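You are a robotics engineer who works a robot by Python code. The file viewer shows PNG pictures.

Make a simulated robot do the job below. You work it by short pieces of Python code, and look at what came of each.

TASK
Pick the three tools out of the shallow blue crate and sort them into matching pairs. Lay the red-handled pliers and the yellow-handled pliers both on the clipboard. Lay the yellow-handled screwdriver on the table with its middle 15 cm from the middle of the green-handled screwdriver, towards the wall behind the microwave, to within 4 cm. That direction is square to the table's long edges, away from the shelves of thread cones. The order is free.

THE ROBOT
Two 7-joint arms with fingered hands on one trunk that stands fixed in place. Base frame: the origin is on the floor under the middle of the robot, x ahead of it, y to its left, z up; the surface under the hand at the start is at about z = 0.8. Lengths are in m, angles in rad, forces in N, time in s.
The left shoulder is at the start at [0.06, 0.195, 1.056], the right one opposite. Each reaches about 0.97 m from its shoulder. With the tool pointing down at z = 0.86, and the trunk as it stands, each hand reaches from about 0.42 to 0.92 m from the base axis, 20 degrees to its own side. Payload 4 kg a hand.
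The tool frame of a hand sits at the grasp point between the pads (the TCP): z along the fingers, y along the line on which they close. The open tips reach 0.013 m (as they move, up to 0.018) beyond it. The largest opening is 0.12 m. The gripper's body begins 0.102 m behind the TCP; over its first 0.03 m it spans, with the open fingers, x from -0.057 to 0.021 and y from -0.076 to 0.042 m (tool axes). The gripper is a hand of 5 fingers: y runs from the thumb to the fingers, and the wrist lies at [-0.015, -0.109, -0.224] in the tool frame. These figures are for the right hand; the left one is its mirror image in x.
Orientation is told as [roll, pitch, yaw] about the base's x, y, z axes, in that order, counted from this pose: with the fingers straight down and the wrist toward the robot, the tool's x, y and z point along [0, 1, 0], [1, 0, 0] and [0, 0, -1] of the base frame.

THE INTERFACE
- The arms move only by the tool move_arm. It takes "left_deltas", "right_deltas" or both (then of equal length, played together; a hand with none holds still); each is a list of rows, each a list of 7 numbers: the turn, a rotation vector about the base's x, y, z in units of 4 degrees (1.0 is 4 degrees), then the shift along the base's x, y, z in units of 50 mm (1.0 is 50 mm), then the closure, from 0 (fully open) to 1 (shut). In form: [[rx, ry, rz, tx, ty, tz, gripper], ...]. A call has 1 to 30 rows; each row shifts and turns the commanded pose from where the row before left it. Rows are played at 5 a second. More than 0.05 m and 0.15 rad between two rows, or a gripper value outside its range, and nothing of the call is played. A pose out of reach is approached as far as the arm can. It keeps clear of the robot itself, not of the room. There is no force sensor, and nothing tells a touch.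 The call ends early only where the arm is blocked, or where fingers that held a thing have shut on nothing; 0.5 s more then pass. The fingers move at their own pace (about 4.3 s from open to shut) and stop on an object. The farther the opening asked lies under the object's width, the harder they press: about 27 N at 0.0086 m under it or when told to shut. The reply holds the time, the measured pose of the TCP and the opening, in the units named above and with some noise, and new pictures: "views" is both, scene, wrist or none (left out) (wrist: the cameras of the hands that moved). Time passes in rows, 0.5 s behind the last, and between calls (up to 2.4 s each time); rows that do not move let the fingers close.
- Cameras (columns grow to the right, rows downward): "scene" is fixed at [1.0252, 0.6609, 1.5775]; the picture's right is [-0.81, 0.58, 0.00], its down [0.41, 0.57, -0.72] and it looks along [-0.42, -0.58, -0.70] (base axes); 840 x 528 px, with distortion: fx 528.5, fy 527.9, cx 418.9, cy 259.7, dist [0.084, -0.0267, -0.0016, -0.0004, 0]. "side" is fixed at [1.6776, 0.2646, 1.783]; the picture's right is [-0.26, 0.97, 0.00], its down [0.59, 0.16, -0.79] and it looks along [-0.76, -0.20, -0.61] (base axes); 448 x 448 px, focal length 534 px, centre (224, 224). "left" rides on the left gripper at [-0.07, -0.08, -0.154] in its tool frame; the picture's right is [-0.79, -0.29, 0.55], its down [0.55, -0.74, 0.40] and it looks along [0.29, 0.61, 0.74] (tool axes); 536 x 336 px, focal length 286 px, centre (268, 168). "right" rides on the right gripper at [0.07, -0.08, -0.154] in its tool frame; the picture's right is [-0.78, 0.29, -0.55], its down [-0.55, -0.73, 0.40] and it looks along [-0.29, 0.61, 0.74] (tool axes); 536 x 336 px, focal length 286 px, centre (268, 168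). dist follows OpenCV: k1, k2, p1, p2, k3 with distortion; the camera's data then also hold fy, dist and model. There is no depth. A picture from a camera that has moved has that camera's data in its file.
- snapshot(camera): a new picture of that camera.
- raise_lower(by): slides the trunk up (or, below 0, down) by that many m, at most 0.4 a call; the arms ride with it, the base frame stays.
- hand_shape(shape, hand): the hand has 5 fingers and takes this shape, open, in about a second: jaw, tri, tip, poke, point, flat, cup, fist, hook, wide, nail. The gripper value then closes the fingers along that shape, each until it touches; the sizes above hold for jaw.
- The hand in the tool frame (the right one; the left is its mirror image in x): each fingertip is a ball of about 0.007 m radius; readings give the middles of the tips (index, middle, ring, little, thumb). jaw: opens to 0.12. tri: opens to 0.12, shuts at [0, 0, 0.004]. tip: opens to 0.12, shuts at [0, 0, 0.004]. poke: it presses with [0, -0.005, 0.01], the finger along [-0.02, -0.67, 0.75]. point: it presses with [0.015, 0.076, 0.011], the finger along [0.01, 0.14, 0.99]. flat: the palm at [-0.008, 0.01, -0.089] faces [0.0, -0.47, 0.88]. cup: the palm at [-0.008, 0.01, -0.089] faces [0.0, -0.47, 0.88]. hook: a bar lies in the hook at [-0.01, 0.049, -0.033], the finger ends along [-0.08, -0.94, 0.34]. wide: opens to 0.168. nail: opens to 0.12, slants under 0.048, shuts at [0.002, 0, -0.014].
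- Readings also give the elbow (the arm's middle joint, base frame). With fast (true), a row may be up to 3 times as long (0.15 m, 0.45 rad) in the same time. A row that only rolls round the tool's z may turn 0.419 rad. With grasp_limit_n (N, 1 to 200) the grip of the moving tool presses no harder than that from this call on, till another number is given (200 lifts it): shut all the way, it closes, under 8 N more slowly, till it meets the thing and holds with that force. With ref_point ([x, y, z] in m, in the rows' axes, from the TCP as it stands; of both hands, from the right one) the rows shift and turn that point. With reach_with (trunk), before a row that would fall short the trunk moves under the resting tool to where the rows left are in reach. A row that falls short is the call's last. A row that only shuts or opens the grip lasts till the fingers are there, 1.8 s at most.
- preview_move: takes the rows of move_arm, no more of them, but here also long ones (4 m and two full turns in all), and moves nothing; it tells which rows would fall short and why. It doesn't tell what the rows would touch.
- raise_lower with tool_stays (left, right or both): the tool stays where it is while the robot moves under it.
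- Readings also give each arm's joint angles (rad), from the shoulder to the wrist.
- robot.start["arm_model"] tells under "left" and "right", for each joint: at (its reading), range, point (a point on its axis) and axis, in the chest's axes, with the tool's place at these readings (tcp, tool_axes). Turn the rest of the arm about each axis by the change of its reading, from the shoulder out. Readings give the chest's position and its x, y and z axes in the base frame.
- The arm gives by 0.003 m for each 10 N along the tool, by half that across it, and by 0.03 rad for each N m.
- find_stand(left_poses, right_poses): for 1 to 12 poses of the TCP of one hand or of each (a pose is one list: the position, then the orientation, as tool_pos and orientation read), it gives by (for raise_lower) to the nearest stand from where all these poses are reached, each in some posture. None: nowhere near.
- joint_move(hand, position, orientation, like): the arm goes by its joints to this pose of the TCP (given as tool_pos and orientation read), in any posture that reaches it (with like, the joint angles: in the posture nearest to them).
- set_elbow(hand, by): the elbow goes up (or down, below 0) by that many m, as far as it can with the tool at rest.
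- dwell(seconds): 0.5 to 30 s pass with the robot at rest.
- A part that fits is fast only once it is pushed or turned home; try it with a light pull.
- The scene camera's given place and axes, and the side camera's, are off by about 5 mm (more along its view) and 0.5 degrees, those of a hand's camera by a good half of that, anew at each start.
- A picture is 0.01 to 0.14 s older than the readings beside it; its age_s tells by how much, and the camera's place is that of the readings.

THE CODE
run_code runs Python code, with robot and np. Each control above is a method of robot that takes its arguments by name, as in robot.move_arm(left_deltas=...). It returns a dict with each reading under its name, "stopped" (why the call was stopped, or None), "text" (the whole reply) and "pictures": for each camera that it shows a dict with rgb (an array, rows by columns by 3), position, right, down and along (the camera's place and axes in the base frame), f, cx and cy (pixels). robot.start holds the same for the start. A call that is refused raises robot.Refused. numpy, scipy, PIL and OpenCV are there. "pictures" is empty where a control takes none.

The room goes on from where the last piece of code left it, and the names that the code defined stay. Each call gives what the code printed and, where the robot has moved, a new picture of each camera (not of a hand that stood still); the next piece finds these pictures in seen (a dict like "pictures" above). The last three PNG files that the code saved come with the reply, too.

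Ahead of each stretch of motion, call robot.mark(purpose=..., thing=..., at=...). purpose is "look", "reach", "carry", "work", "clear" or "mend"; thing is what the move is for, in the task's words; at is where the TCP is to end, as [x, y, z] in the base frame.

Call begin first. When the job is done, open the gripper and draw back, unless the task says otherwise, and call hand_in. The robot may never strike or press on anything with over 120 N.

Request:
begin()

```text
The code runs in /workdir/runs/start0.
time: 0.0
left_tool_pos: [0.5111, 0.2338, 1.0563]
left_orientation: [-0.001, 0.002, 0.001]
left_finger_gap: 0.12
left_shape: jaw
left_fingertips: [[-0.0052, 0.0672, 0.0053], [0.0107, 0.0668, 0.0049], [0.0277, 0.068, 0.0002], [0.0435, 0.0699, -0.0179], [0.0004, -0.0674, 0.002]]
left_joint angles: [0.044, -0.117, 0.234, 2.274, -0.831, 0.513, 0.723]
left_elbow: [0.0538, 0.3097, 1.3922]
right_tool_pos: [0.651, -0.1365, 1.1003]
right_orientation: [0.0, 0.001, 0.001]
right_finger_gap: 0.1195
right_shape: jaw
right_fingertips: [[0.0064, 0.0671, 0.0054], [-0.0107, 0.0672, 0.005], [-0.0276, 0.0675, -0.0002], [-0.0429, 0.0693, -0.0177], [-0.0003, -0.0674, 0.0013]]
right_joint angles: [-0.524, 0.321, -0.197, 1.719, -0.707, 0.684, 0.698]
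right_elbow: [0.1882, -0.2432, 1.3847]
trunk travel left (down, up): [-0.478, 0.112]
chest position: [0.0015, 0.0011, 1.0559]
chest axes: [[1.0, 0.0004, -0.0015], [-0.0004, 1.0, -0.0003], [0.0015, 0.0003, 1.0]]
at 0 s; pictures: scene, right, left, side
```

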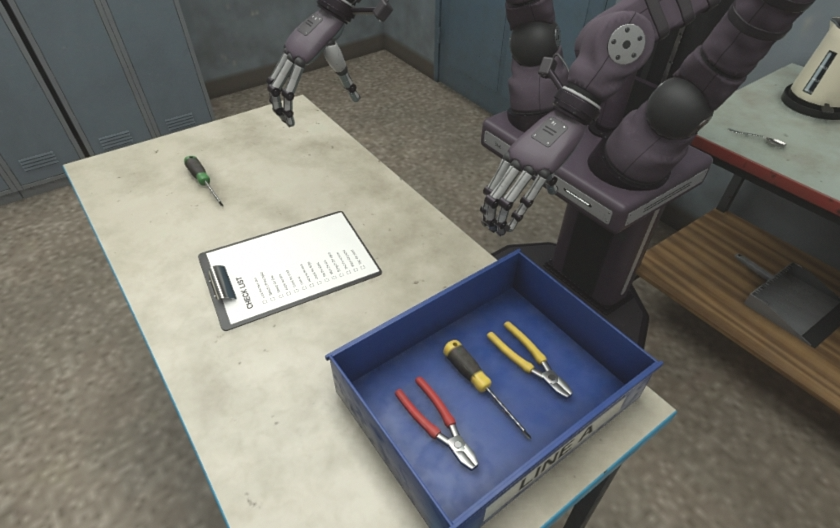

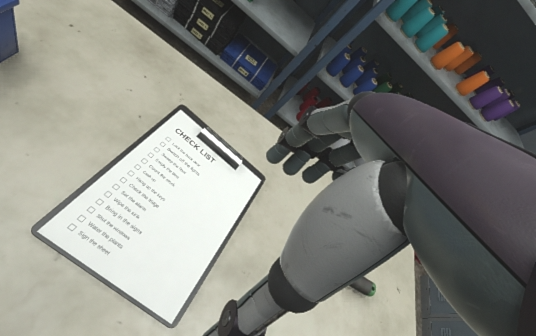

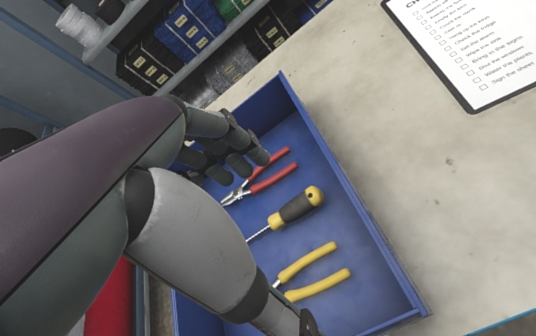

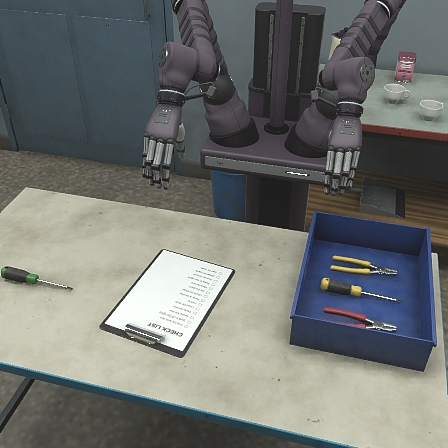

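```python
import cv2, json
from PIL import Image
S=robot.start
print(S.keys())
for k,p in S['pictures'].items():
    print(k,{a:(b if a!='rgb' else b.shape) for a,b in p.items()})
print(S['arm_model'])
P0=S['pictures']
def up(img,box,s,name):
    x0,y0,x1,y1=box
    im=Image.fromarray(img[y0:y1,x0:x1]).resize(((x1-x0)*s,(y1-y0)*s),Image.BICUBIC); im.save(name)
up(P0['scene']['rgb'],(310,230,680,528),4,'a.png')
up(P0['side']['rgb'],(270,190,448,390),6,'b.png')
up(P0['left']['rgb'],(160,50,450,336),4,'c.png')
```

```text
dict_keys(['stopped', 'text', 'time', 'left_tool_pos', 'left_orientation', 'left_finger_gap', 'left_shape', 'left_fingertips', 'left_joint angles', 'left_elbow', 'right_tool_pos', 'right_orientation', 'right_finger_gap', 'right_shape', 'right_fingertips', 'right_joint angles', 'right_elbow', 'trunk travel left (down, up)', 'chest position', 'chest axes', 'pictures', 'arm_model'])
scene {'position': array([1.0252, 0.6609, 1.5775]), 'right': array([-0.8138,  0.5812,  0.    ]), 'down': array([ 0.4054,  0.5676, -0.7166]), 'along': array([-0.4165, -0.5831, -0.6975]), 'f': 528.5, 'cx': 418.9, 'cy': 259.7, 'fy': 527.9, 'dist': array([ 0.084 , -0.0267, -0.0016, -0.0004,  0.    ]), 'model': 'radial', 'age_s': 0.108, 'rgb': (528, 840, 3)}
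right {'position': array([ 0.5719, -0.0659,  1.256 ]), 'right': array([ 0.2935, -0.7836,  0.5476]), 'down': array([-0.7339, -0.5518, -0.3962]), 'along': array([ 0.6125, -0.2856, -0.737 ]), 'f': 286.0, 'cx': 268.0, 'cy': 168.0, 'age_s': 0.102, 'rgb': (336, 536, 3)}
left {'position': array([0.4301, 0.1638, 1.2109]), 'right': array([-0.2917, -0.7854, -0.546 ]), 'down': array([-0.7361,  0.5488, -0.3962]), 'along': array([ 0.6108,  0.2864, -0.7382]), 'f': 286.0, 'cx': 268.0, 'cy': 168.0, 'age_s': 0.114, 'rgb': (336, 536, 3)}
side {'position': array([1.6776, 0.2646, 1.783 ]), 'right': array([-0.2584,  0.966 ,  0.    ]), 'down': array([ 0.5913,  0.1582, -0.7908]), 'along': array([-0.764 , -0.2043, -0.6121]), 'f': 533.5, 'cx': 224.0, 'cy': 224.0, 'age_s': 0.096, 'rgb': (448, 448, 3)}
{'left': {'at': [0.04363, -0.11694, 0.23457, 2.27504, -0.83008, 0.51243, 0.72187], 'range': [[-2.25147, 2.25147], [-1.46608, 2.05949], [-2.56563, 2.56563], [0.03491, 2.56563], [-2.86234, 2.86234], [-2.00713, 2.00713], [-3.00197, 3.00197]], 'point': [[0.0587, 0.1374, -0.1557], [0.0584, 0.1943, 0.0004], [0.046, 0.2298, 0.0992], [0.0536, 0.3073, 0.3362], [0.1668, 0.2769, 0.3137], [0.398, 0.2477, 0.2258], [0.4403, 0.2478, 0.17]], 'axis': [[-0.0014, 0.3426, 0.9395], [-0.0431, 0.9386, -0.3424], [0.1179, -0.3355, -0.9346], [0.1886, 0.9316, -0.3106], [-0.8194, 0.3236, 0.4732], [0.5267, 0.7507, 0.3987], [-0.6032, -0.0003, 0.7976]], 'slides': [False, False, False, False, False, False, False], 'tcp': [0.507, 0.2328, 0.0023], 'tool_axes': [[-0.0003, 1.0, 0.0002], [1.0, 0.0003, 0.0018], [0.0018, 0.0002, -1.0]]}, 'right': {'at': [-0.5236, 0.32184, -0.19635, 1.7188, -0.70616, 0.68399, 0.69796], 'range': [[-2.25147, 2.25147], [-1.46608, 2.05949], [-2.56563, 2.56563], [0.03491, 2.56563], [-2.86234, 2.86234], [-2.00713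, 2.00713], [-3.00197, 3.00197]], 'point': [[0.0587, -0.1379, -0.1558], [0.0584, -0.1949, 0.0003], [0.0872, -0.2137, 0.1003], [0.1885, -0.2428, 0.3264], [0.3003, -0.2013, 0.3237], [0.5388, -0.1532, 0.2705], [0.5811, -0.1532, 0.2147]], 'axis': [[0.0014, 0.3432, -0.9393], [-0.5004, 0.8135, 0.2965], [0.2725, -0.1771, 0.9457], [-0.3304, 0.9059, 0.2648], [0.8536, 0.4065, -0.3258], [-0.5128, 0.7661, -0.3875], [0.6034, 0.0006, -0.7975]], 'slides': [False, False, False, False, False, False, False], 'tcp': [0.6479, -0.1381, 0.047], 'tool_axes': [[-0.0003, 1.0, 0.0004], [1.0, 0.0003, 0.002], [0.002, 0.0004, -1.0]]}}
at 0 s; pictures: a.png, b.png, c.png
```

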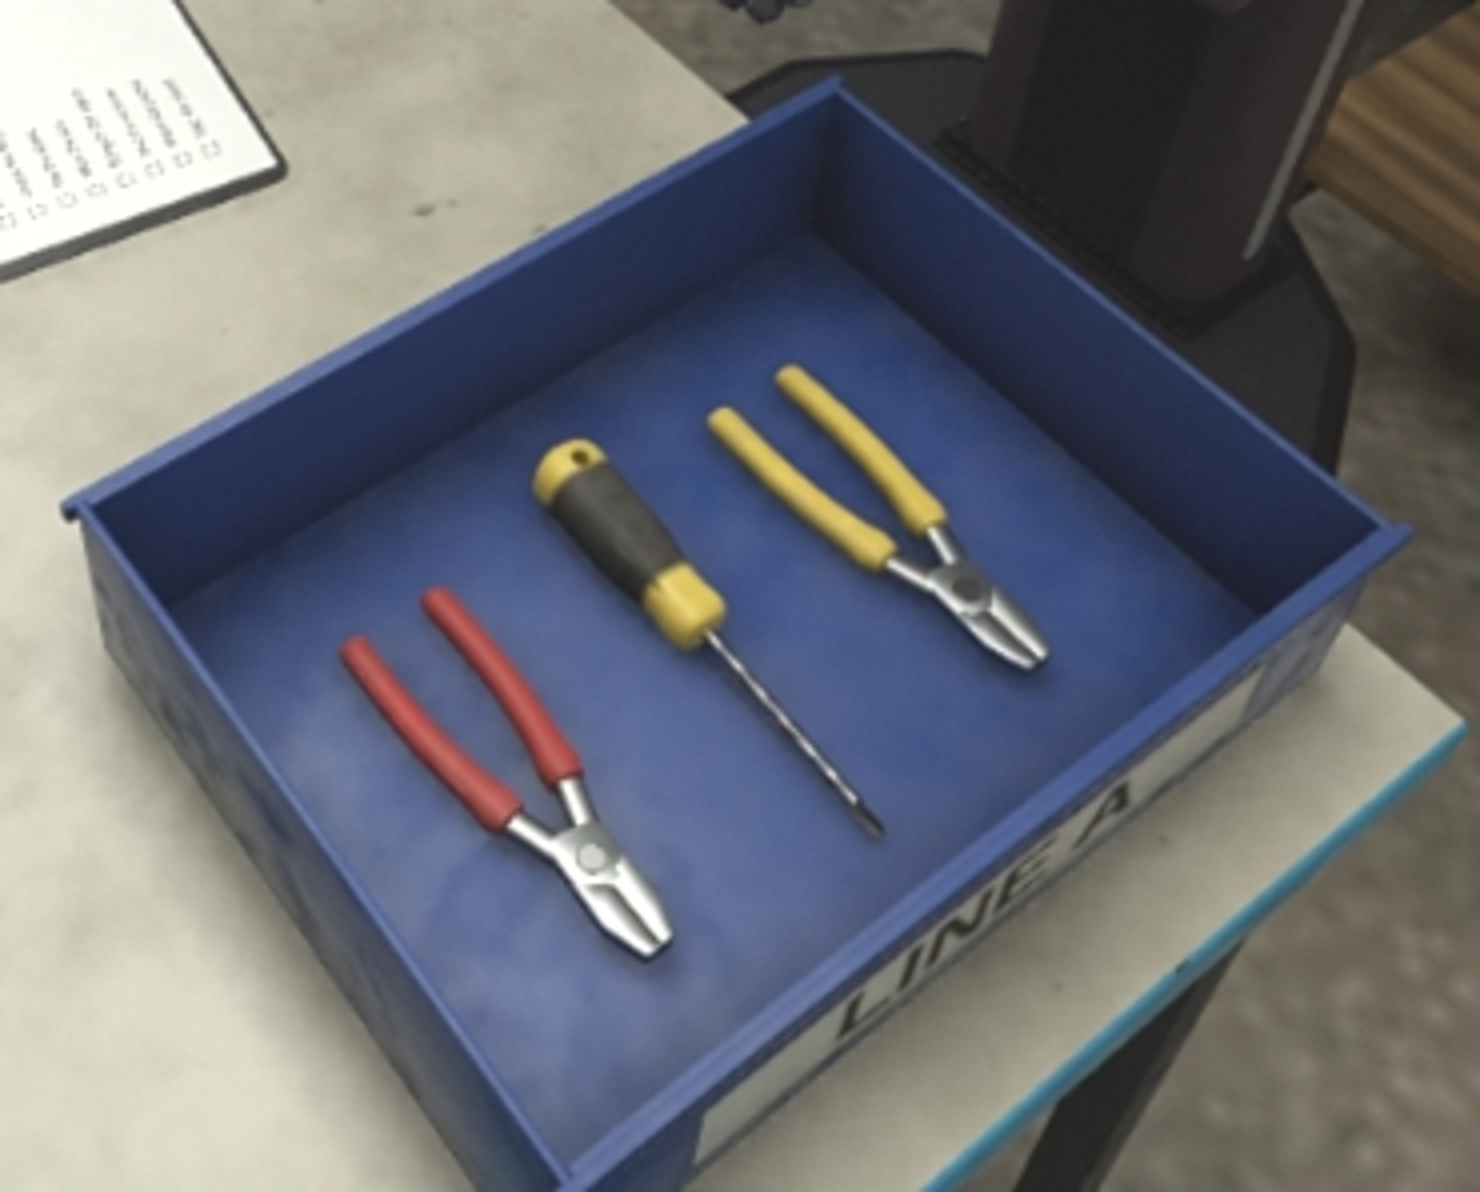

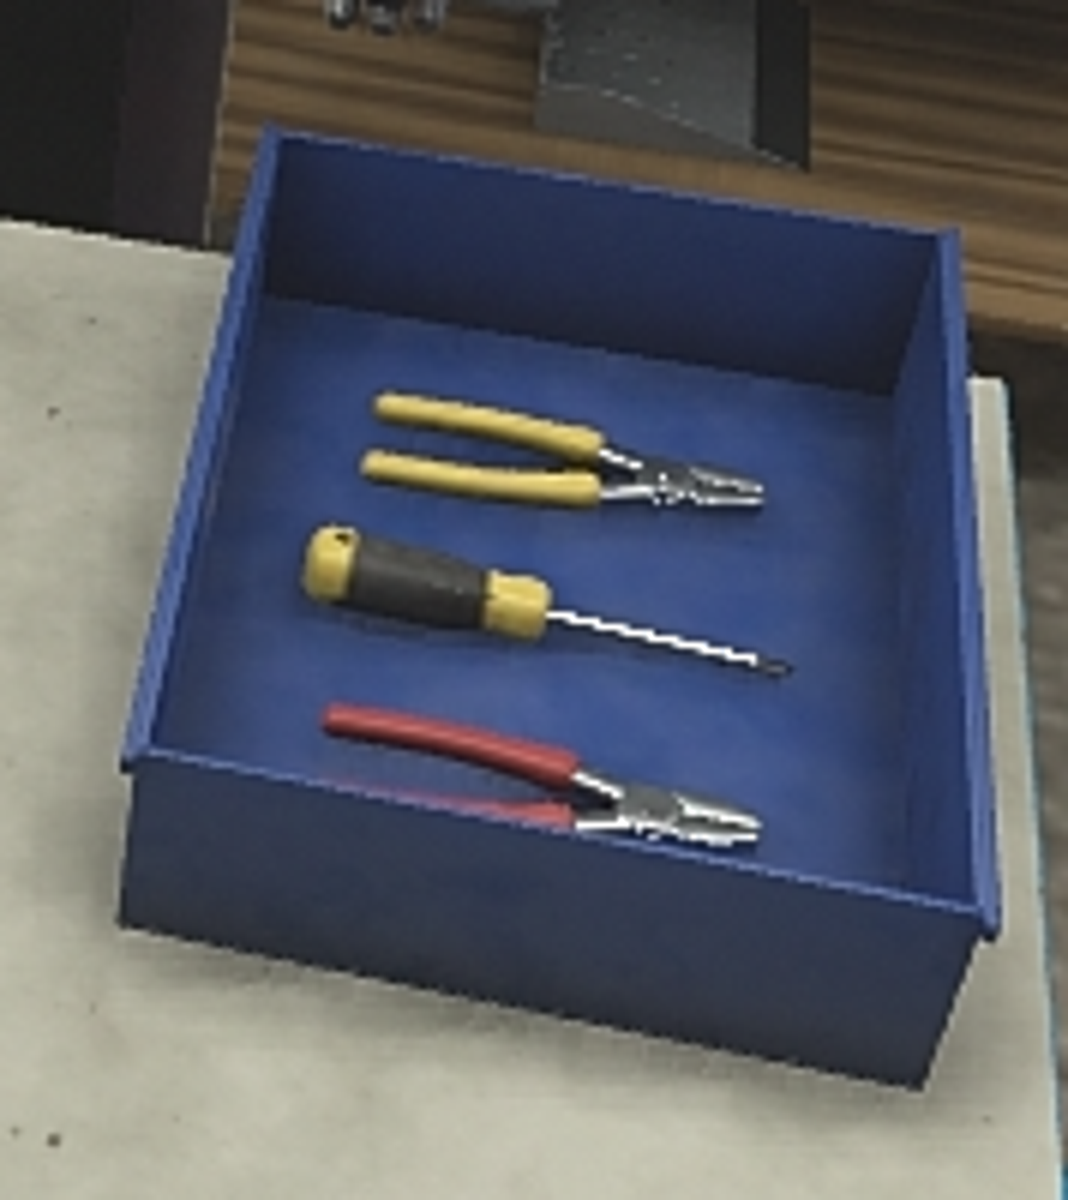

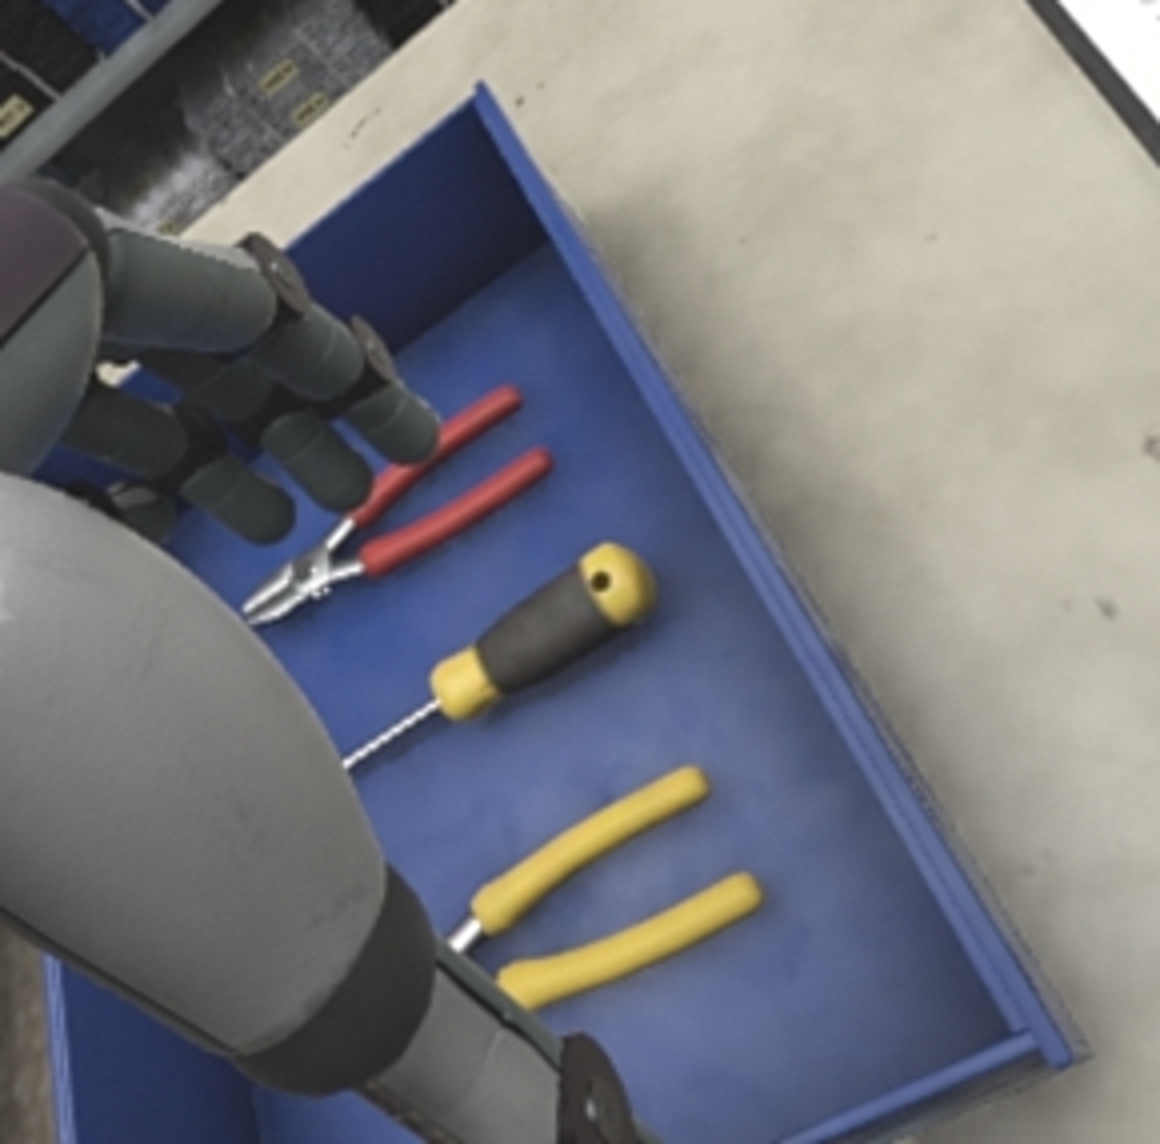

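```python
up(P0['scene']['rgb'],(50,80,400,350),4,'a.png')
up(P0['side']['rgb'],(0,170,260,400),6,'b.png')
up(P0['right']['rgb'],(0,0,420,336),3,'c.png')
```

```text
at 0 s; pictures: a.png, b.png, c.png
```

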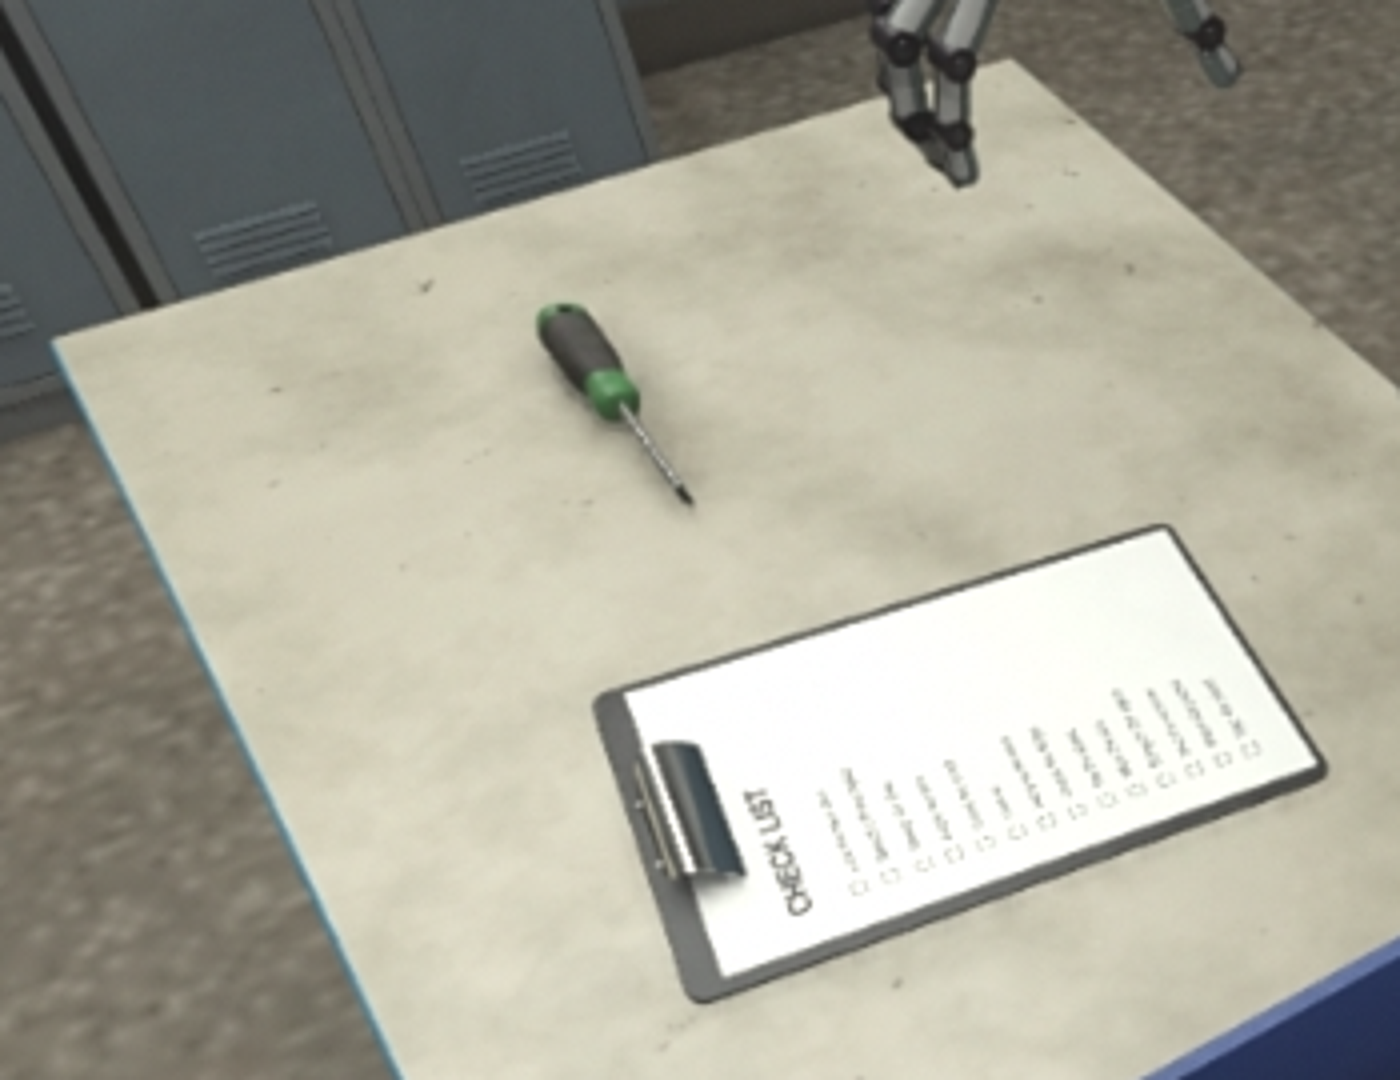

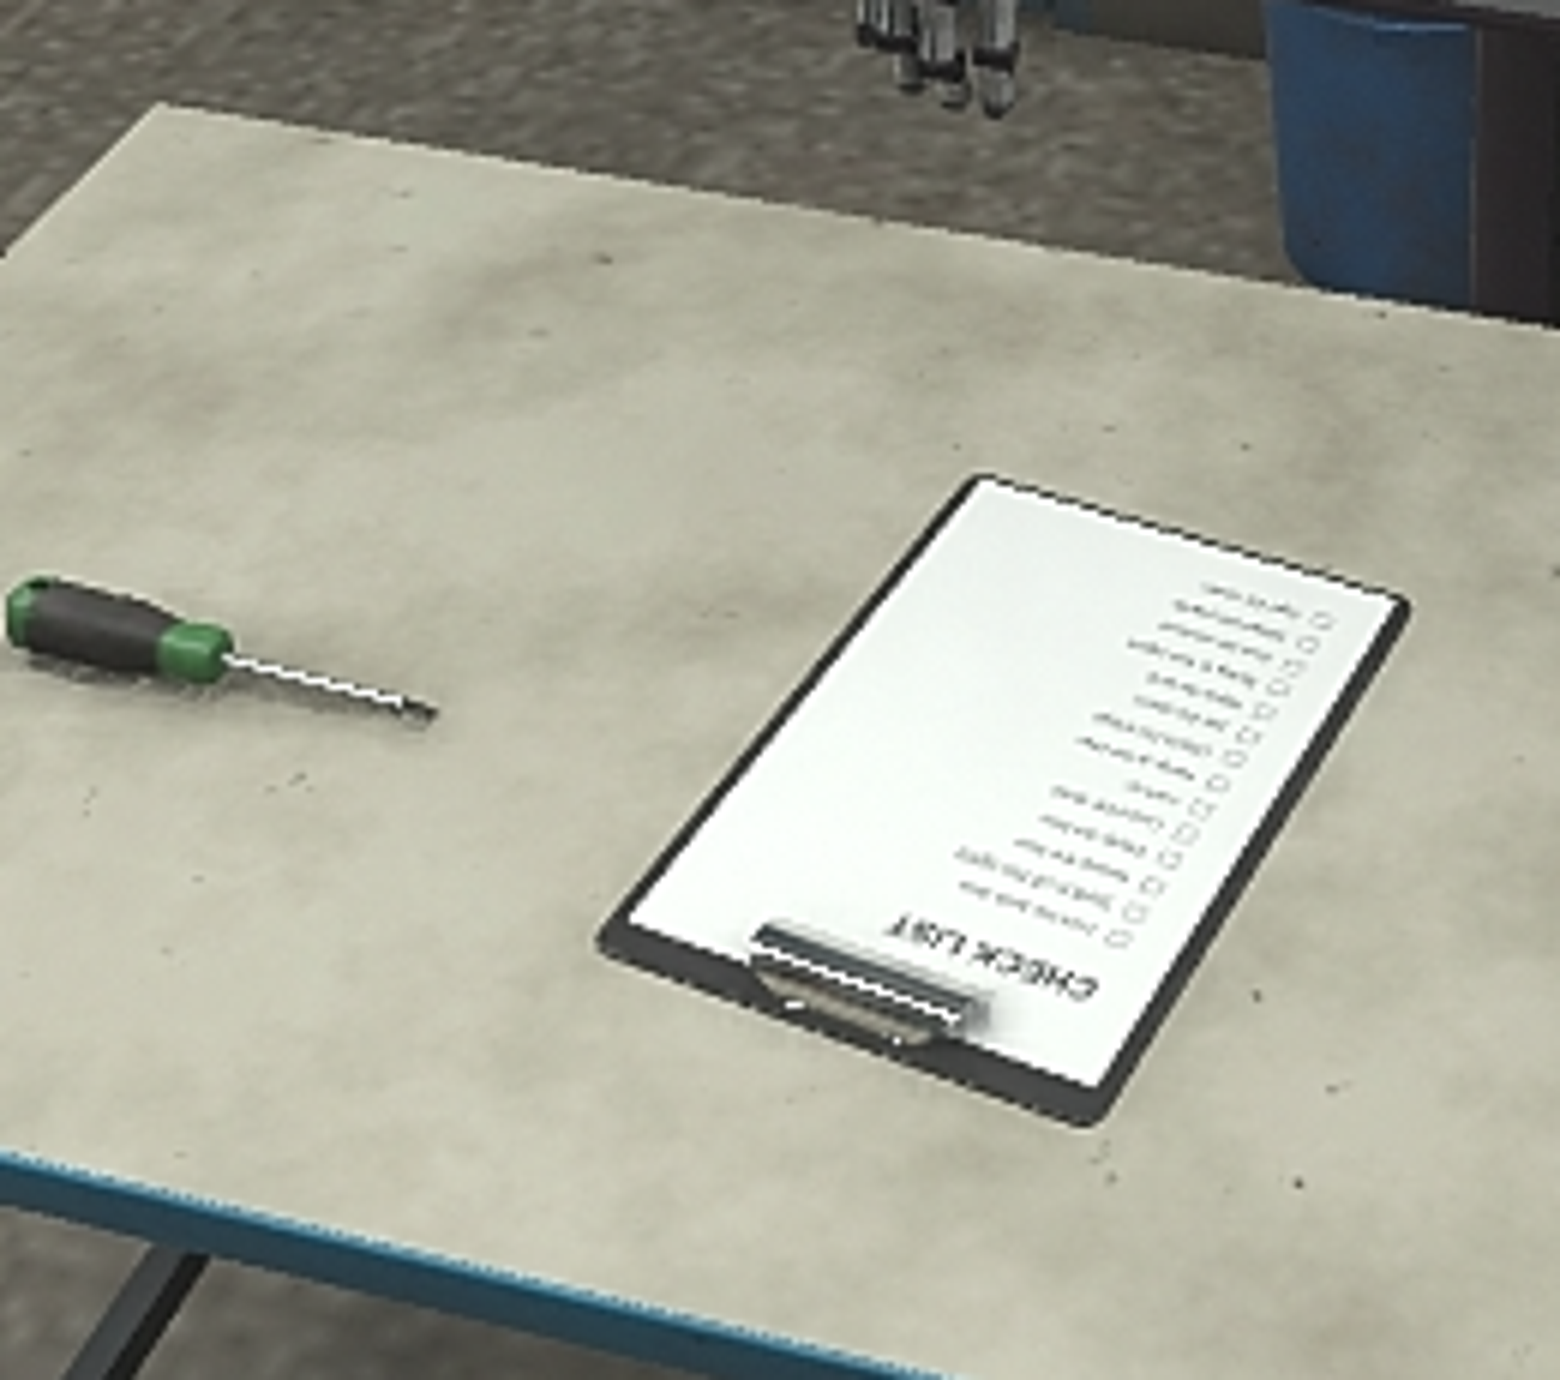

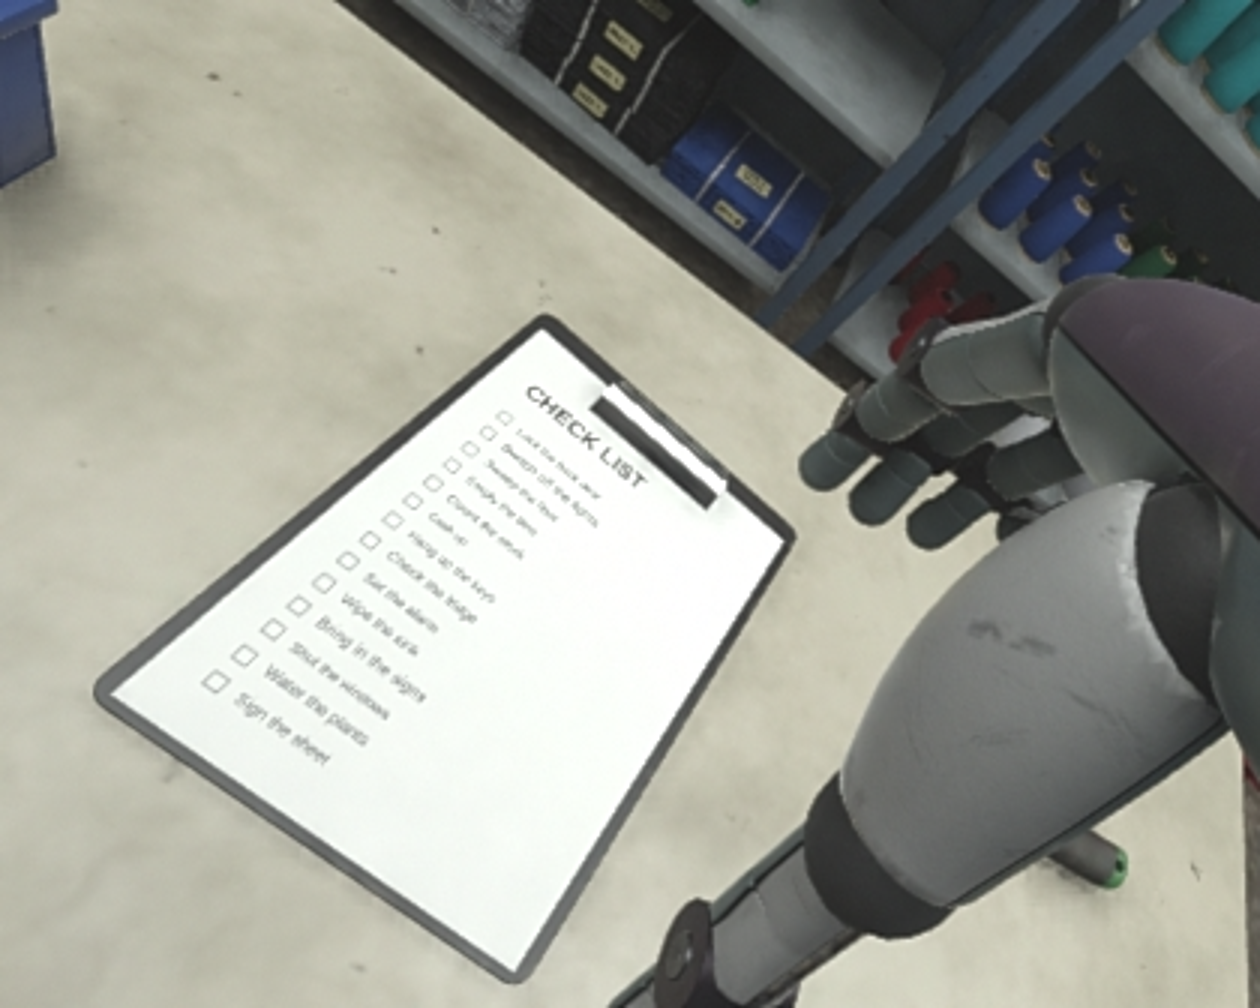

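```python
from scipy.spatial.transform import Rotation as Rot
from scipy.optimize import least_squares
np.set_printoptions(precision=4,suppress=True,linewidth=160)
def camR(p):
    R=np.array([p['right'],p['down'],p['along']]); u,s,vt=np.linalg.svd(R); return u@vt
def proj(p,X,d=np.zeros(6)):
    X=np.atleast_2d(X); R=camR(p)
    c=(X-p['position'])@R.T - d[3:]
    c=Rot.from_rotvec(d[:3]).apply(c)
    x=c[:,0]/c[:,2]; y=c[:,1]/c[:,2]
    if 'dist' in p:
        k1,k2,p1,p2,k3=p['dist']; r2=x*x+y*y; f=1+k1*r2+k2*r2*r2+k3*r2**3
        x,y=x*f+2*p1*x*y+p2*(r2+2*x*x), y*f+p1*(r2+2*y*y)+2*p2*x*y
    return np.c_[p['f']*x+p['cx'],p.get('fy',p['f'])*y+p['cy']]
def ray(p,uv,d=np.zeros(6)):
    K=np.array([[p['f'],0,p['cx']],[0,p.get('fy',p['f']),p['cy']],[0,0,1.]])
    n=cv2.undistortPoints(np.array([[uv]],float),K,np.array(p.get('dist',np.zeros(5)),float))[0,0]
    R=camR(p); v=Rot.from_rotvec(d[:3]).inv().apply([n[0],n[1],1.])
    v=v@R; return p['position']+d[3:]@R, v/np.linalg.norm(v)
def onz(p,uv,z,d=np.zeros(6)):
    o,v=ray(p,uv,d); return o+v*(z-o[2])/v[2]
def tri(obs):
    A=np.zeros((3,3));b=np.zeros(3)
    for o,v in obs:
        M=np.eye(3)-np.outer(v,v);A+=M;b+=M@o
    return np.linalg.solve(A,b)
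sc1=lambda u,v:('scene',(310+u/4,230+v/4)); sd1=lambda u,v:('side',(270+u/6,190+v/6)); lf=lambda u,v:('left',(160+u/4,50+v/4))
sc2=lambda u,v:('scene',(50+u/4,80+v/4)); sd2=lambda u,v:('side',(u/6,170+v/6)); rt=lambda u,v:('right',(u/3,v/3))
OBS={
'paper_nearL':[sc2(1317,765),sd2(1394,601),rt(110,693),('left',(474.5,109))],
'paper_nearR':[sc2(1165,530),sd2(983,479),rt(514,971)],
'paper_farL':[sc2(724,977),sd2(1097,1087),rt(543,329)],
'paper_farR':[sc2(624,693),sd2(629,919),rt(784,541)],
'box_last':[sc2(1251,749),sd2(1322,620),rt(216,682)],
'box_first':[sc2(859,887),sd2(1118,938),rt(504,418)],
'tab_nearR':[sc2(1011,59),sd2(160,102)],
'g_tip':[sc2(692,504),sd2(438,714)],
'g_neck':[sc2(622,405),sd2(226,659)],
'g_hole':[sc2(566,309),sd2(40,584),rt(1118,866)],
'spot1':[sc2(898,983),sd2(1257,996),rt(420,350)],
'spot2':[sd2(1299,1183),rt(436,230)],
'spot3':[sc2(1130,268),sd2(603,259)],
'spot4':[sc2(426,287),rt(1197,871)],
'spot5':[sc1(424,210),sd1(53,412),lf(1152,446)],
'y_hole':[sc1(582,457),sd1(343,537),lf(600,581)],
'y_neck':[sc1(708,634),sd1(549,613),lf(439,705)],
'y_tip':[sc1(884,834),sd1(792,670)],
'yp_endfar':[sc1(717,415),sd1(366,464),lf(702,781)],
'yp_endnear':[sc1(785,372),sd1(378,405),lf(756,889)],
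'yp_colfar':[sc1(888,561),sd1(600,491),lf(480,922)],
'yp_colnear':[sc1(934,528),sd1(602,449)],
'yp_tip':[sc1(1039,660),sd1(763,494)],
'rp_endnear':[sc1(431,594),sd1(325,716),lf(547,458)],
'rp_endfar':[sc1(350,643),lf(517,395)],
'rp_colnear':[sc1(567,780),sd1(577,773),lf(364,565)],
'rp_tip':[sc1(660,946),sd1(761,829),lf(247,615)],
'cr_farR':[sc1(66,506),sd1(124,757),lf(481,82)],
'cr_nearR':[sc1(838,77),sd1(268,125),lf(1068,1058)],
'cr_nearL':[sc1(1411,528),sd1(958,231)],
'cr_farL':[sd1(997,922),sc1(570,1190)],
'crb_farR':[sc1(105,650),sd1(119,922),rt(55,155)],
'cri_nearR':[sc1(812,230),sd1(265,295)],
'cri_farR':[sc1(170,608),lf(553,243)],
}
cams=['scene','side','left','right']
X0={k:tri([ray(P0[c],uv) for c,uv in o]) for k,o in OBS.items()}
for k in OBS: print(k,X0[k],[np.round(proj(P0[c],X0[k])[0]-uv,1) for c,uv in OBS[k]])
PICS={c:(P0[c],c) for c in cams}
def BA(OBS,skip=('cr_farL','cri_farR'),known={}):
    keys=[k for k in OBS if k not in skip]
    x0=np.r_[np.zeros(24),np.concatenate([tri([ray(PICS[c][0],uv) for c,uv in OBS[k]]) if k not in known else known[k][0] for k in keys])]
    sig={'scene':[.006]*3+[.004,.004,.008],'side':[.006]*3+[.004,.004,.008],'left':[.004]*3+[.002,.002,.004],'right':[.004]*3+[.002,.002,.004]}
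    def res(x):
        r=[];D={c:x[6*i:6*i+6] for i,c in enumerate(cams)}
        for c in cams:r+=list(D[c]/sig[c])
        for j,k in enumerate(keys):
            X=x[24+3*j:27+3*j]
            for c,uv in OBS[k]: r+=list((proj(PICS[c][0],X,D[PICS[c][1]])[0]-uv)/0.5)
            if k in known: r+=list((X-known[k][0])/known[k][1])
        return np.array(r)
    s=least_squares(res,x0,loss='soft_l1',f_scale=1.5)
    D={c:s.x[6*i:6*i+6] for i,c in enumerate(cams)}
    X={k:s.x[24+3*j:27+3*j] for j,k in enumerate(keys)}
    return D,X
D,X=BA(OBS)
print(D)
for k in X: print(k,X[k],[np.round(proj(P0[c],X[k],D[c])[0]-uv,1) for c,uv in OBS[k]])
```

```text
paper_nearL [0.6483 0.0102 0.8084] [array([4.4, 2.7]), array([-0.8, -0.8]), array([3.9, 0.9]), array([-1.7, -4.3])]
paper_nearR [ 0.6219 -0.1941  0.8147] [array([3.1, 2. ]), array([-0.7, -1.2]), array([ 4.4, -3.5])]
paper_farL [ 0.943  -0.0323  0.8103] [array([3.5, 2.7]), array([-1.4, -1. ]), array([ 2.5, -1.5])]
paper_farR [ 0.9129 -0.2392  0.8112] [array([4. , 2.8]), array([-1.2, -0.7]), array([ 2.9, -1.8])]
box_last [ 0.6731 -0.0173  0.814 ] [array([3.1, 2. ]), array([-1.1, -1.3]), array([ 4.4, -2.8])]
box_first [ 0.8709 -0.0469  0.8111] [array([3.8, 2.5]), array([-1. , -0.9]), array([ 3.4, -1.7])]
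tab_nearR [ 0.4564 -0.7208  0.8287] [array([-0.2,  1.5]), array([-0.3, -1.3])]
g_tip [ 0.8366 -0.3588  0.8253] [array([-0.2,  1.7]), array([-0.4, -1.5])]
g_neck [ 0.8378 -0.4562  0.835 ] [array([-0.2,  1.9]), array([-0.5, -1.6])]
g_hole [ 0.8244 -0.5556  0.8379] [array([4.1, 3. ]), array([-0.9, -0.2]), array([ 3.9, -1.8])]
spot1 [0.8805 0.0131 0.8062] [array([3.3, 2.7]), array([-1.2, -1.2]), array([ 3. , -1.4])]
spot2 [0.9604 0.0559 0.8006] [array([ 0.2, -0. ]), array([0.2, 0.1])]
spot3 [ 0.5189 -0.4333  0.8243] [array([-0.3,  1.8]), array([-0.3, -1.5])]
spot4 [ 0.8809 -0.694   0.7995] [array([2.6, 3.1]), array([ 4. , -0.4])]
spot5 [0.6025 0.0994 0.8293] [array([12.,  1.]), array([-11. ,  -0.4]), array([-18.1,  -2.1])]
y_hole [0.6519 0.2584 0.8383] [array([4.2, 3. ]), array([-1.8, -0.8]), array([ 0.1, -3.5])]
y_neck [0.6546 0.3477 0.8189] [array([5.2, 3.3]), array([-1.8, -1. ]), array([ 0.7, -4. ])]
y_tip [0.6672 0.4475 0.826 ] [array([0. , 3.3]), array([-1.1, -1.6])]
yp_endfar [0.5752 0.2625 0.8142] [array([4.6, 2.9]), array([-1.9, -1. ]), array([ 0.1, -4.3])]
yp_endnear [0.5344 0.2625 0.8153] [array([4.6, 2.9]), array([-2.2, -1.1]), array([-0.5, -4.3])]
yp_colfar [0.5683 0.3635 0.8162] [array([5.2, 3.2]), array([-2.3, -1.1]), array([ 0.1, -4. ])]
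yp_colnear [0.5596 0.3647 0.8354] [array([-0.2,  2.8]), array([-0.8, -1.5])]
yp_tip [0.5715 0.4331 0.836 ] [array([-0.1,  3.3]), array([-1. , -1.7])]
rp_endnear [0.734  0.2629 0.813 ] [array([4.5, 3. ]), array([-1.9, -0.6]), array([-0.1, -3.1])]
rp_endfar [0.774  0.2598 0.8123] [array([3.9, 1.9]), array([ 1.3, -3.6])]
rp_colnear [0.7406 0.3637 0.8155] [array([5.2, 3.8]), array([-2.2, -0.9]), array([ 0.2, -3.2])]
rp_tip [0.754  0.4342 0.8171] [array([5.2, 4. ]), array([-2.7, -0.8]), array([-0.2, -2.4])]
cr_farR [0.8589 0.1945 0.8999] [array([3.8, 3.1]), array([-1.7, -0.3]), array([-0.4, -2.9])]
cr_nearR [0.453  0.1936 0.9041] [array([4.3, 2.5]), array([-1.8, -1.3]), array([-1.1, -7.4])]
cr_nearL [0.4737 0.4985 0.9209] [array([-0.2,  3.8]), array([-1. , -1.9])]
cr_farL [0.8612 0.4989 0.9105] [array([-2. , -2.2]), array([-0. ,  5.6])]
crb_farR [0.8562 0.1996 0.8063] [array([3.4, 1.7]), array([-1.5, -0.6]), array([ 2.9, -1.4])]
cri_nearR [0.4804 0.2069 0.8281] [array([-0.4,  2.7]), array([-0.6, -1.7])]
cri_farR [0.8292 0.2092 0.8233] [array([3.5, 2.2]), array([ 1.1, -3.5])]
{'scene': array([ 0.0072, -0.0067, -0.0014,  0.005 ,  0.0011, -0.001 ]), 'side': array([-0.0014,  0.0009,  0.0018,  0.0001,  0.0017,  0.0032]), 'left': array([-0.0026,  0.0016, -0.0009, -0.0007, -0.0008,  0.0033]), 'right': array([ 0.001 , -0.0008,  0.002 ,  0.001 ,  0.001 , -0.0016])}
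paper_nearL [0.6464 0.0131 0.8049] [array([0.1, 0. ]), array([0.7, 0. ]), array([ 0.2, -0. ]), array([ 0.1, -0.1])]
paper_nearR [ 0.6154 -0.1955  0.8046] [array([-0.2, -0.1]), array([0.1, 0.1]), array([-0.1,  0.1])]
paper_farL [ 0.9397 -0.0312  0.8047] [array([-0.1,  0.1]), array([-0.3, -0.1]), array([-0.3, -0. ])]
paper_farR [ 0.9091 -0.2392  0.8051] [array([0.2, 0.1]), array([-0.2, -0. ]), array([ 0. , -0.1])]
box_last [ 0.668  -0.016   0.8056] [array([-0. , -0.1]), array([0.2, 0.1]), array([0., 0.])]
box_first [ 0.8674 -0.0457  0.8049] [array([0.2, 0. ]), array([0.2, 0.1]), array([ 0.3, -0. ])]
tab_nearR [ 0.4292 -0.7442  0.801 ] [array([ 0. , -0.1]), array([0. , 0.1])]
g_tip [ 0.8229 -0.3687  0.8048] [array([-0. ,  0.2]), array([-0.1, -0.2])]
g_neck [ 0.8234 -0.4685  0.8137] [array([-0. ,  0.3]), array([-0.1, -0.3])]
g_hole [ 0.8196 -0.5568  0.8312] [array([-0.,  0.]), array([0.2, 0.2]), array([0.3, 0.1])]
spot1 [0.877  0.0147 0.8003] [array([-0.2,  0.1]), array([ 0.1, -0.2]), array([-0. ,  0.1])]
spot2 [0.9594 0.0549 0.8003] [array([ 0., -0.]), array([0., 0.])]
spot3 [ 0.496  -0.4477  0.8001] [array([-0. ,  0.2]), array([-0. , -0.2])]
spot4 [ 0.8736 -0.684   0.7988] [array([-0.1, -0.2]), array([-0.2,  0. ])]
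spot5 [0.6011 0.0824 0.806 ] [array([ 1.4, -0.8]), array([-17. ,   4.9]), array([-0.3, -0. ])]
y_hole [0.6507 0.2623 0.8367] [array([-0.3, -0.1]), array([ 0.3, -0.1]), array([0.1, 0.1])]
y_neck [0.6538 0.3516 0.8176] [array([0.4, 0. ]), array([ 0.4, -0. ]), array([ 0.4, -0.6])]
y_tip [0.6527 0.4517 0.8087] [array([ 0. , -0.1]), array([0.1, 0.1])]
yp_endfar [0.5741 0.2666 0.8122] [array([-0.,  0.]), array([ 0.2, -0. ]), array([ 0.1, -0.1])]
yp_endnear [0.5333 0.2664 0.8129] [array([-0.2,  0. ]), array([-0.3, -0.1]), array([-0.1,  0.2])]
yp_colfar [0.5676 0.3675 0.8143] [array([0.1, 0.1]), array([-0.2, -0. ]), array([-0. , -0.1])]
yp_colnear [0.5408 0.3673 0.8158] [array([ 0., -0.]), array([0., 0.])]
yp_tip [0.5532 0.4369 0.8168] [array([-0. ,  0.1]), array([-0.1, -0.1])]
rp_endnear [0.7328 0.2665 0.8114] [array([-0. , -0.2]), array([0.1, 0.2]), array([-0.,  0.])]
rp_endfar [0.7733 0.2661 0.8109] [array([0.1, 0. ]), array([ 0. , -0.1])]
rp_colnear [0.7396 0.367  0.8144] [array([0.3, 0.2]), array([-0.2, -0.1]), array([ 0.1, -0.3])]
rp_tip [0.7533 0.4375 0.8162] [array([-0.,  0.]), array([-0.6,  0.1]), array([-0.4,  0.3])]
cr_farR [0.8565 0.1974 0.8981] [array([-0.2, -0.2]), array([0.2, 0. ]), array([0. , 0.2])]
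cr_nearR [0.4514 0.1976 0.9009] [array([-0.3,  0.1]), array([ 0.2, -0.2]), array([0. , 0.1])]
cr_nearL [0.4499 0.5032 0.9011] [array([-0. ,  0.3]), array([-0.2, -0.6])]
crb_farR [0.8534 0.2023 0.8   ] [array([-0.1, -0.5]), array([0.1, 1. ]), array([-0.2, -0. ])]
cri_nearR [0.4584 0.2059 0.8069] [array([-0. ,  0.3]), array([-0.1, -0.4])]
at 0 s; pictures: none, as the robot has not moved
```

```python
D,X=BA(OBS,skip=('cr_farL','spot5','cri_farR'))
print(D)
for k in X: print(k,X[k])
from PIL import ImageDraw
def ortho(p,d,z,xr,yr,res=0.0004,grid=0.02):
    xs=np.arange(xr[1],xr[0],-res); ys=np.arange(yr[1],yr[0],-res)
    XX,YY=np.meshgrid(xs,ys,indexing='ij')
    uv=proj(p,np.c_[XX.ravel(),YY.ravel(),np.full(XX.size,z)],d)-0.5
    im=cv2.remap(p['rgb'],uv[:,0].reshape(XX.shape).astype('f4'),uv[:,1].reshape(XX.shape).astype('f4'),cv2.INTER_CUBIC)
    im=Image.fromarray(im); dr=ImageDraw.Draw(im,'RGBA')
    for x in np.arange(np.ceil(xr[0]/grid)*grid,xr[1],grid):
        v=(xr[1]-x)/res; dr.line([(0,v),(im.size[0],v)],fill=(0,255,255,70)); dr.text((2,v),'%.2f'%x,fill=(255,60,255,255))
    for y in np.arange(np.ceil(yr[0]/grid)*grid,yr[1],grid):
        u=(yr[1]-y)/res; dr.line([(u,0),(u,im.size[1])],fill=(0,255,255,70)); dr.text((u+2,2),'%.2f'%y,fill=(255,60,255,255))
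    return im
ortho(P0['scene'],D['scene'],0.813,(0.44,0.88),(0.18,0.52)).save('a.png')
ortho(P0['scene'],D['scene'],0.80,(0.35,1.2),(-0.85,0.65),res=0.001,grid=0.05).save('b.png')
ortho(P0['side'],D['side'],0.80,(0.35,1.2),(-0.85,0.65),res=0.001,grid=0.05).save('c.png')
for n,uv in [('nearR',sc2(1011,59)),('farR',sc2(52,341)),('nearL',sc1(1466,722)),('far',sc2(402,1079)),('far2',('scene',(228,527)))]:
    print(n,onz(P0['scene'],uv[1],0.8,D['scene']))
```

```text
{'scene': array([ 0.0073, -0.0061, -0.0017,  0.0055,  0.0011, -0.001 ]), 'side': array([-0.0016,  0.0005,  0.0016, -0.0002,  0.002 ,  0.0034]), 'left': array([-0.0026,  0.0016, -0.001 , -0.0008, -0.0008,  0.0029]), 'right': array([ 0.0004, -0.0009,  0.0023,  0.0009,  0.001 , -0.0016])}
paper_nearL [0.6464 0.013  0.8049]
paper_nearR [ 0.6156 -0.1953  0.8048]
paper_farL [ 0.9398 -0.031   0.8049]
paper_farR [ 0.9092 -0.2389  0.8054]
box_last [ 0.6681 -0.0159  0.8057]
box_first [ 0.8674 -0.0455  0.8051]
tab_nearR [ 0.43   -0.7428  0.8019]
g_tip [ 0.8231 -0.3681  0.8054]
g_neck [ 0.8237 -0.4677  0.8143]
g_hole [ 0.8198 -0.5562  0.8318]
spot1 [0.8771 0.0148 0.8005]
spot2 [0.9594 0.055  0.8005]
spot3 [ 0.4966 -0.4468  0.8007]
spot4 [ 0.8739 -0.6835  0.7992]
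y_hole [0.6508 0.2623 0.8367]
y_neck [0.6539 0.3517 0.8176]
y_tip [0.6529 0.4519 0.809 ]
yp_endfar [0.5741 0.2667 0.812 ]
yp_endnear [0.5333 0.2664 0.8127]
yp_colfar [0.5676 0.3676 0.8142]
yp_colnear [0.5413 0.3675 0.8161]
yp_tip [0.5536 0.4371 0.8172]
rp_endnear [0.7328 0.2665 0.8113]
rp_endfar [0.7734 0.2661 0.8109]
rp_colnear [0.7397 0.3671 0.8144]
rp_tip [0.7533 0.4376 0.8162]
cr_farR [0.8565 0.1975 0.8982]
cr_nearR [0.4513 0.1976 0.9006]
cr_nearL [0.4506 0.5034 0.9015]
crb_farR [0.8535 0.2025 0.8001]
cri_nearR [0.4589 0.2062 0.8073]
nearR [ 0.429  -0.7457  0.8   ]
farR [ 1.0733 -0.744   0.8   ]
nearL [0.4256 0.5478 0.8   ]
far [ 1.0719 -0.0626  0.8   ]
far2 [1.0726 0.2974 0.8   ]
at 0 s; pictures: a.png, b.png, c.png
```

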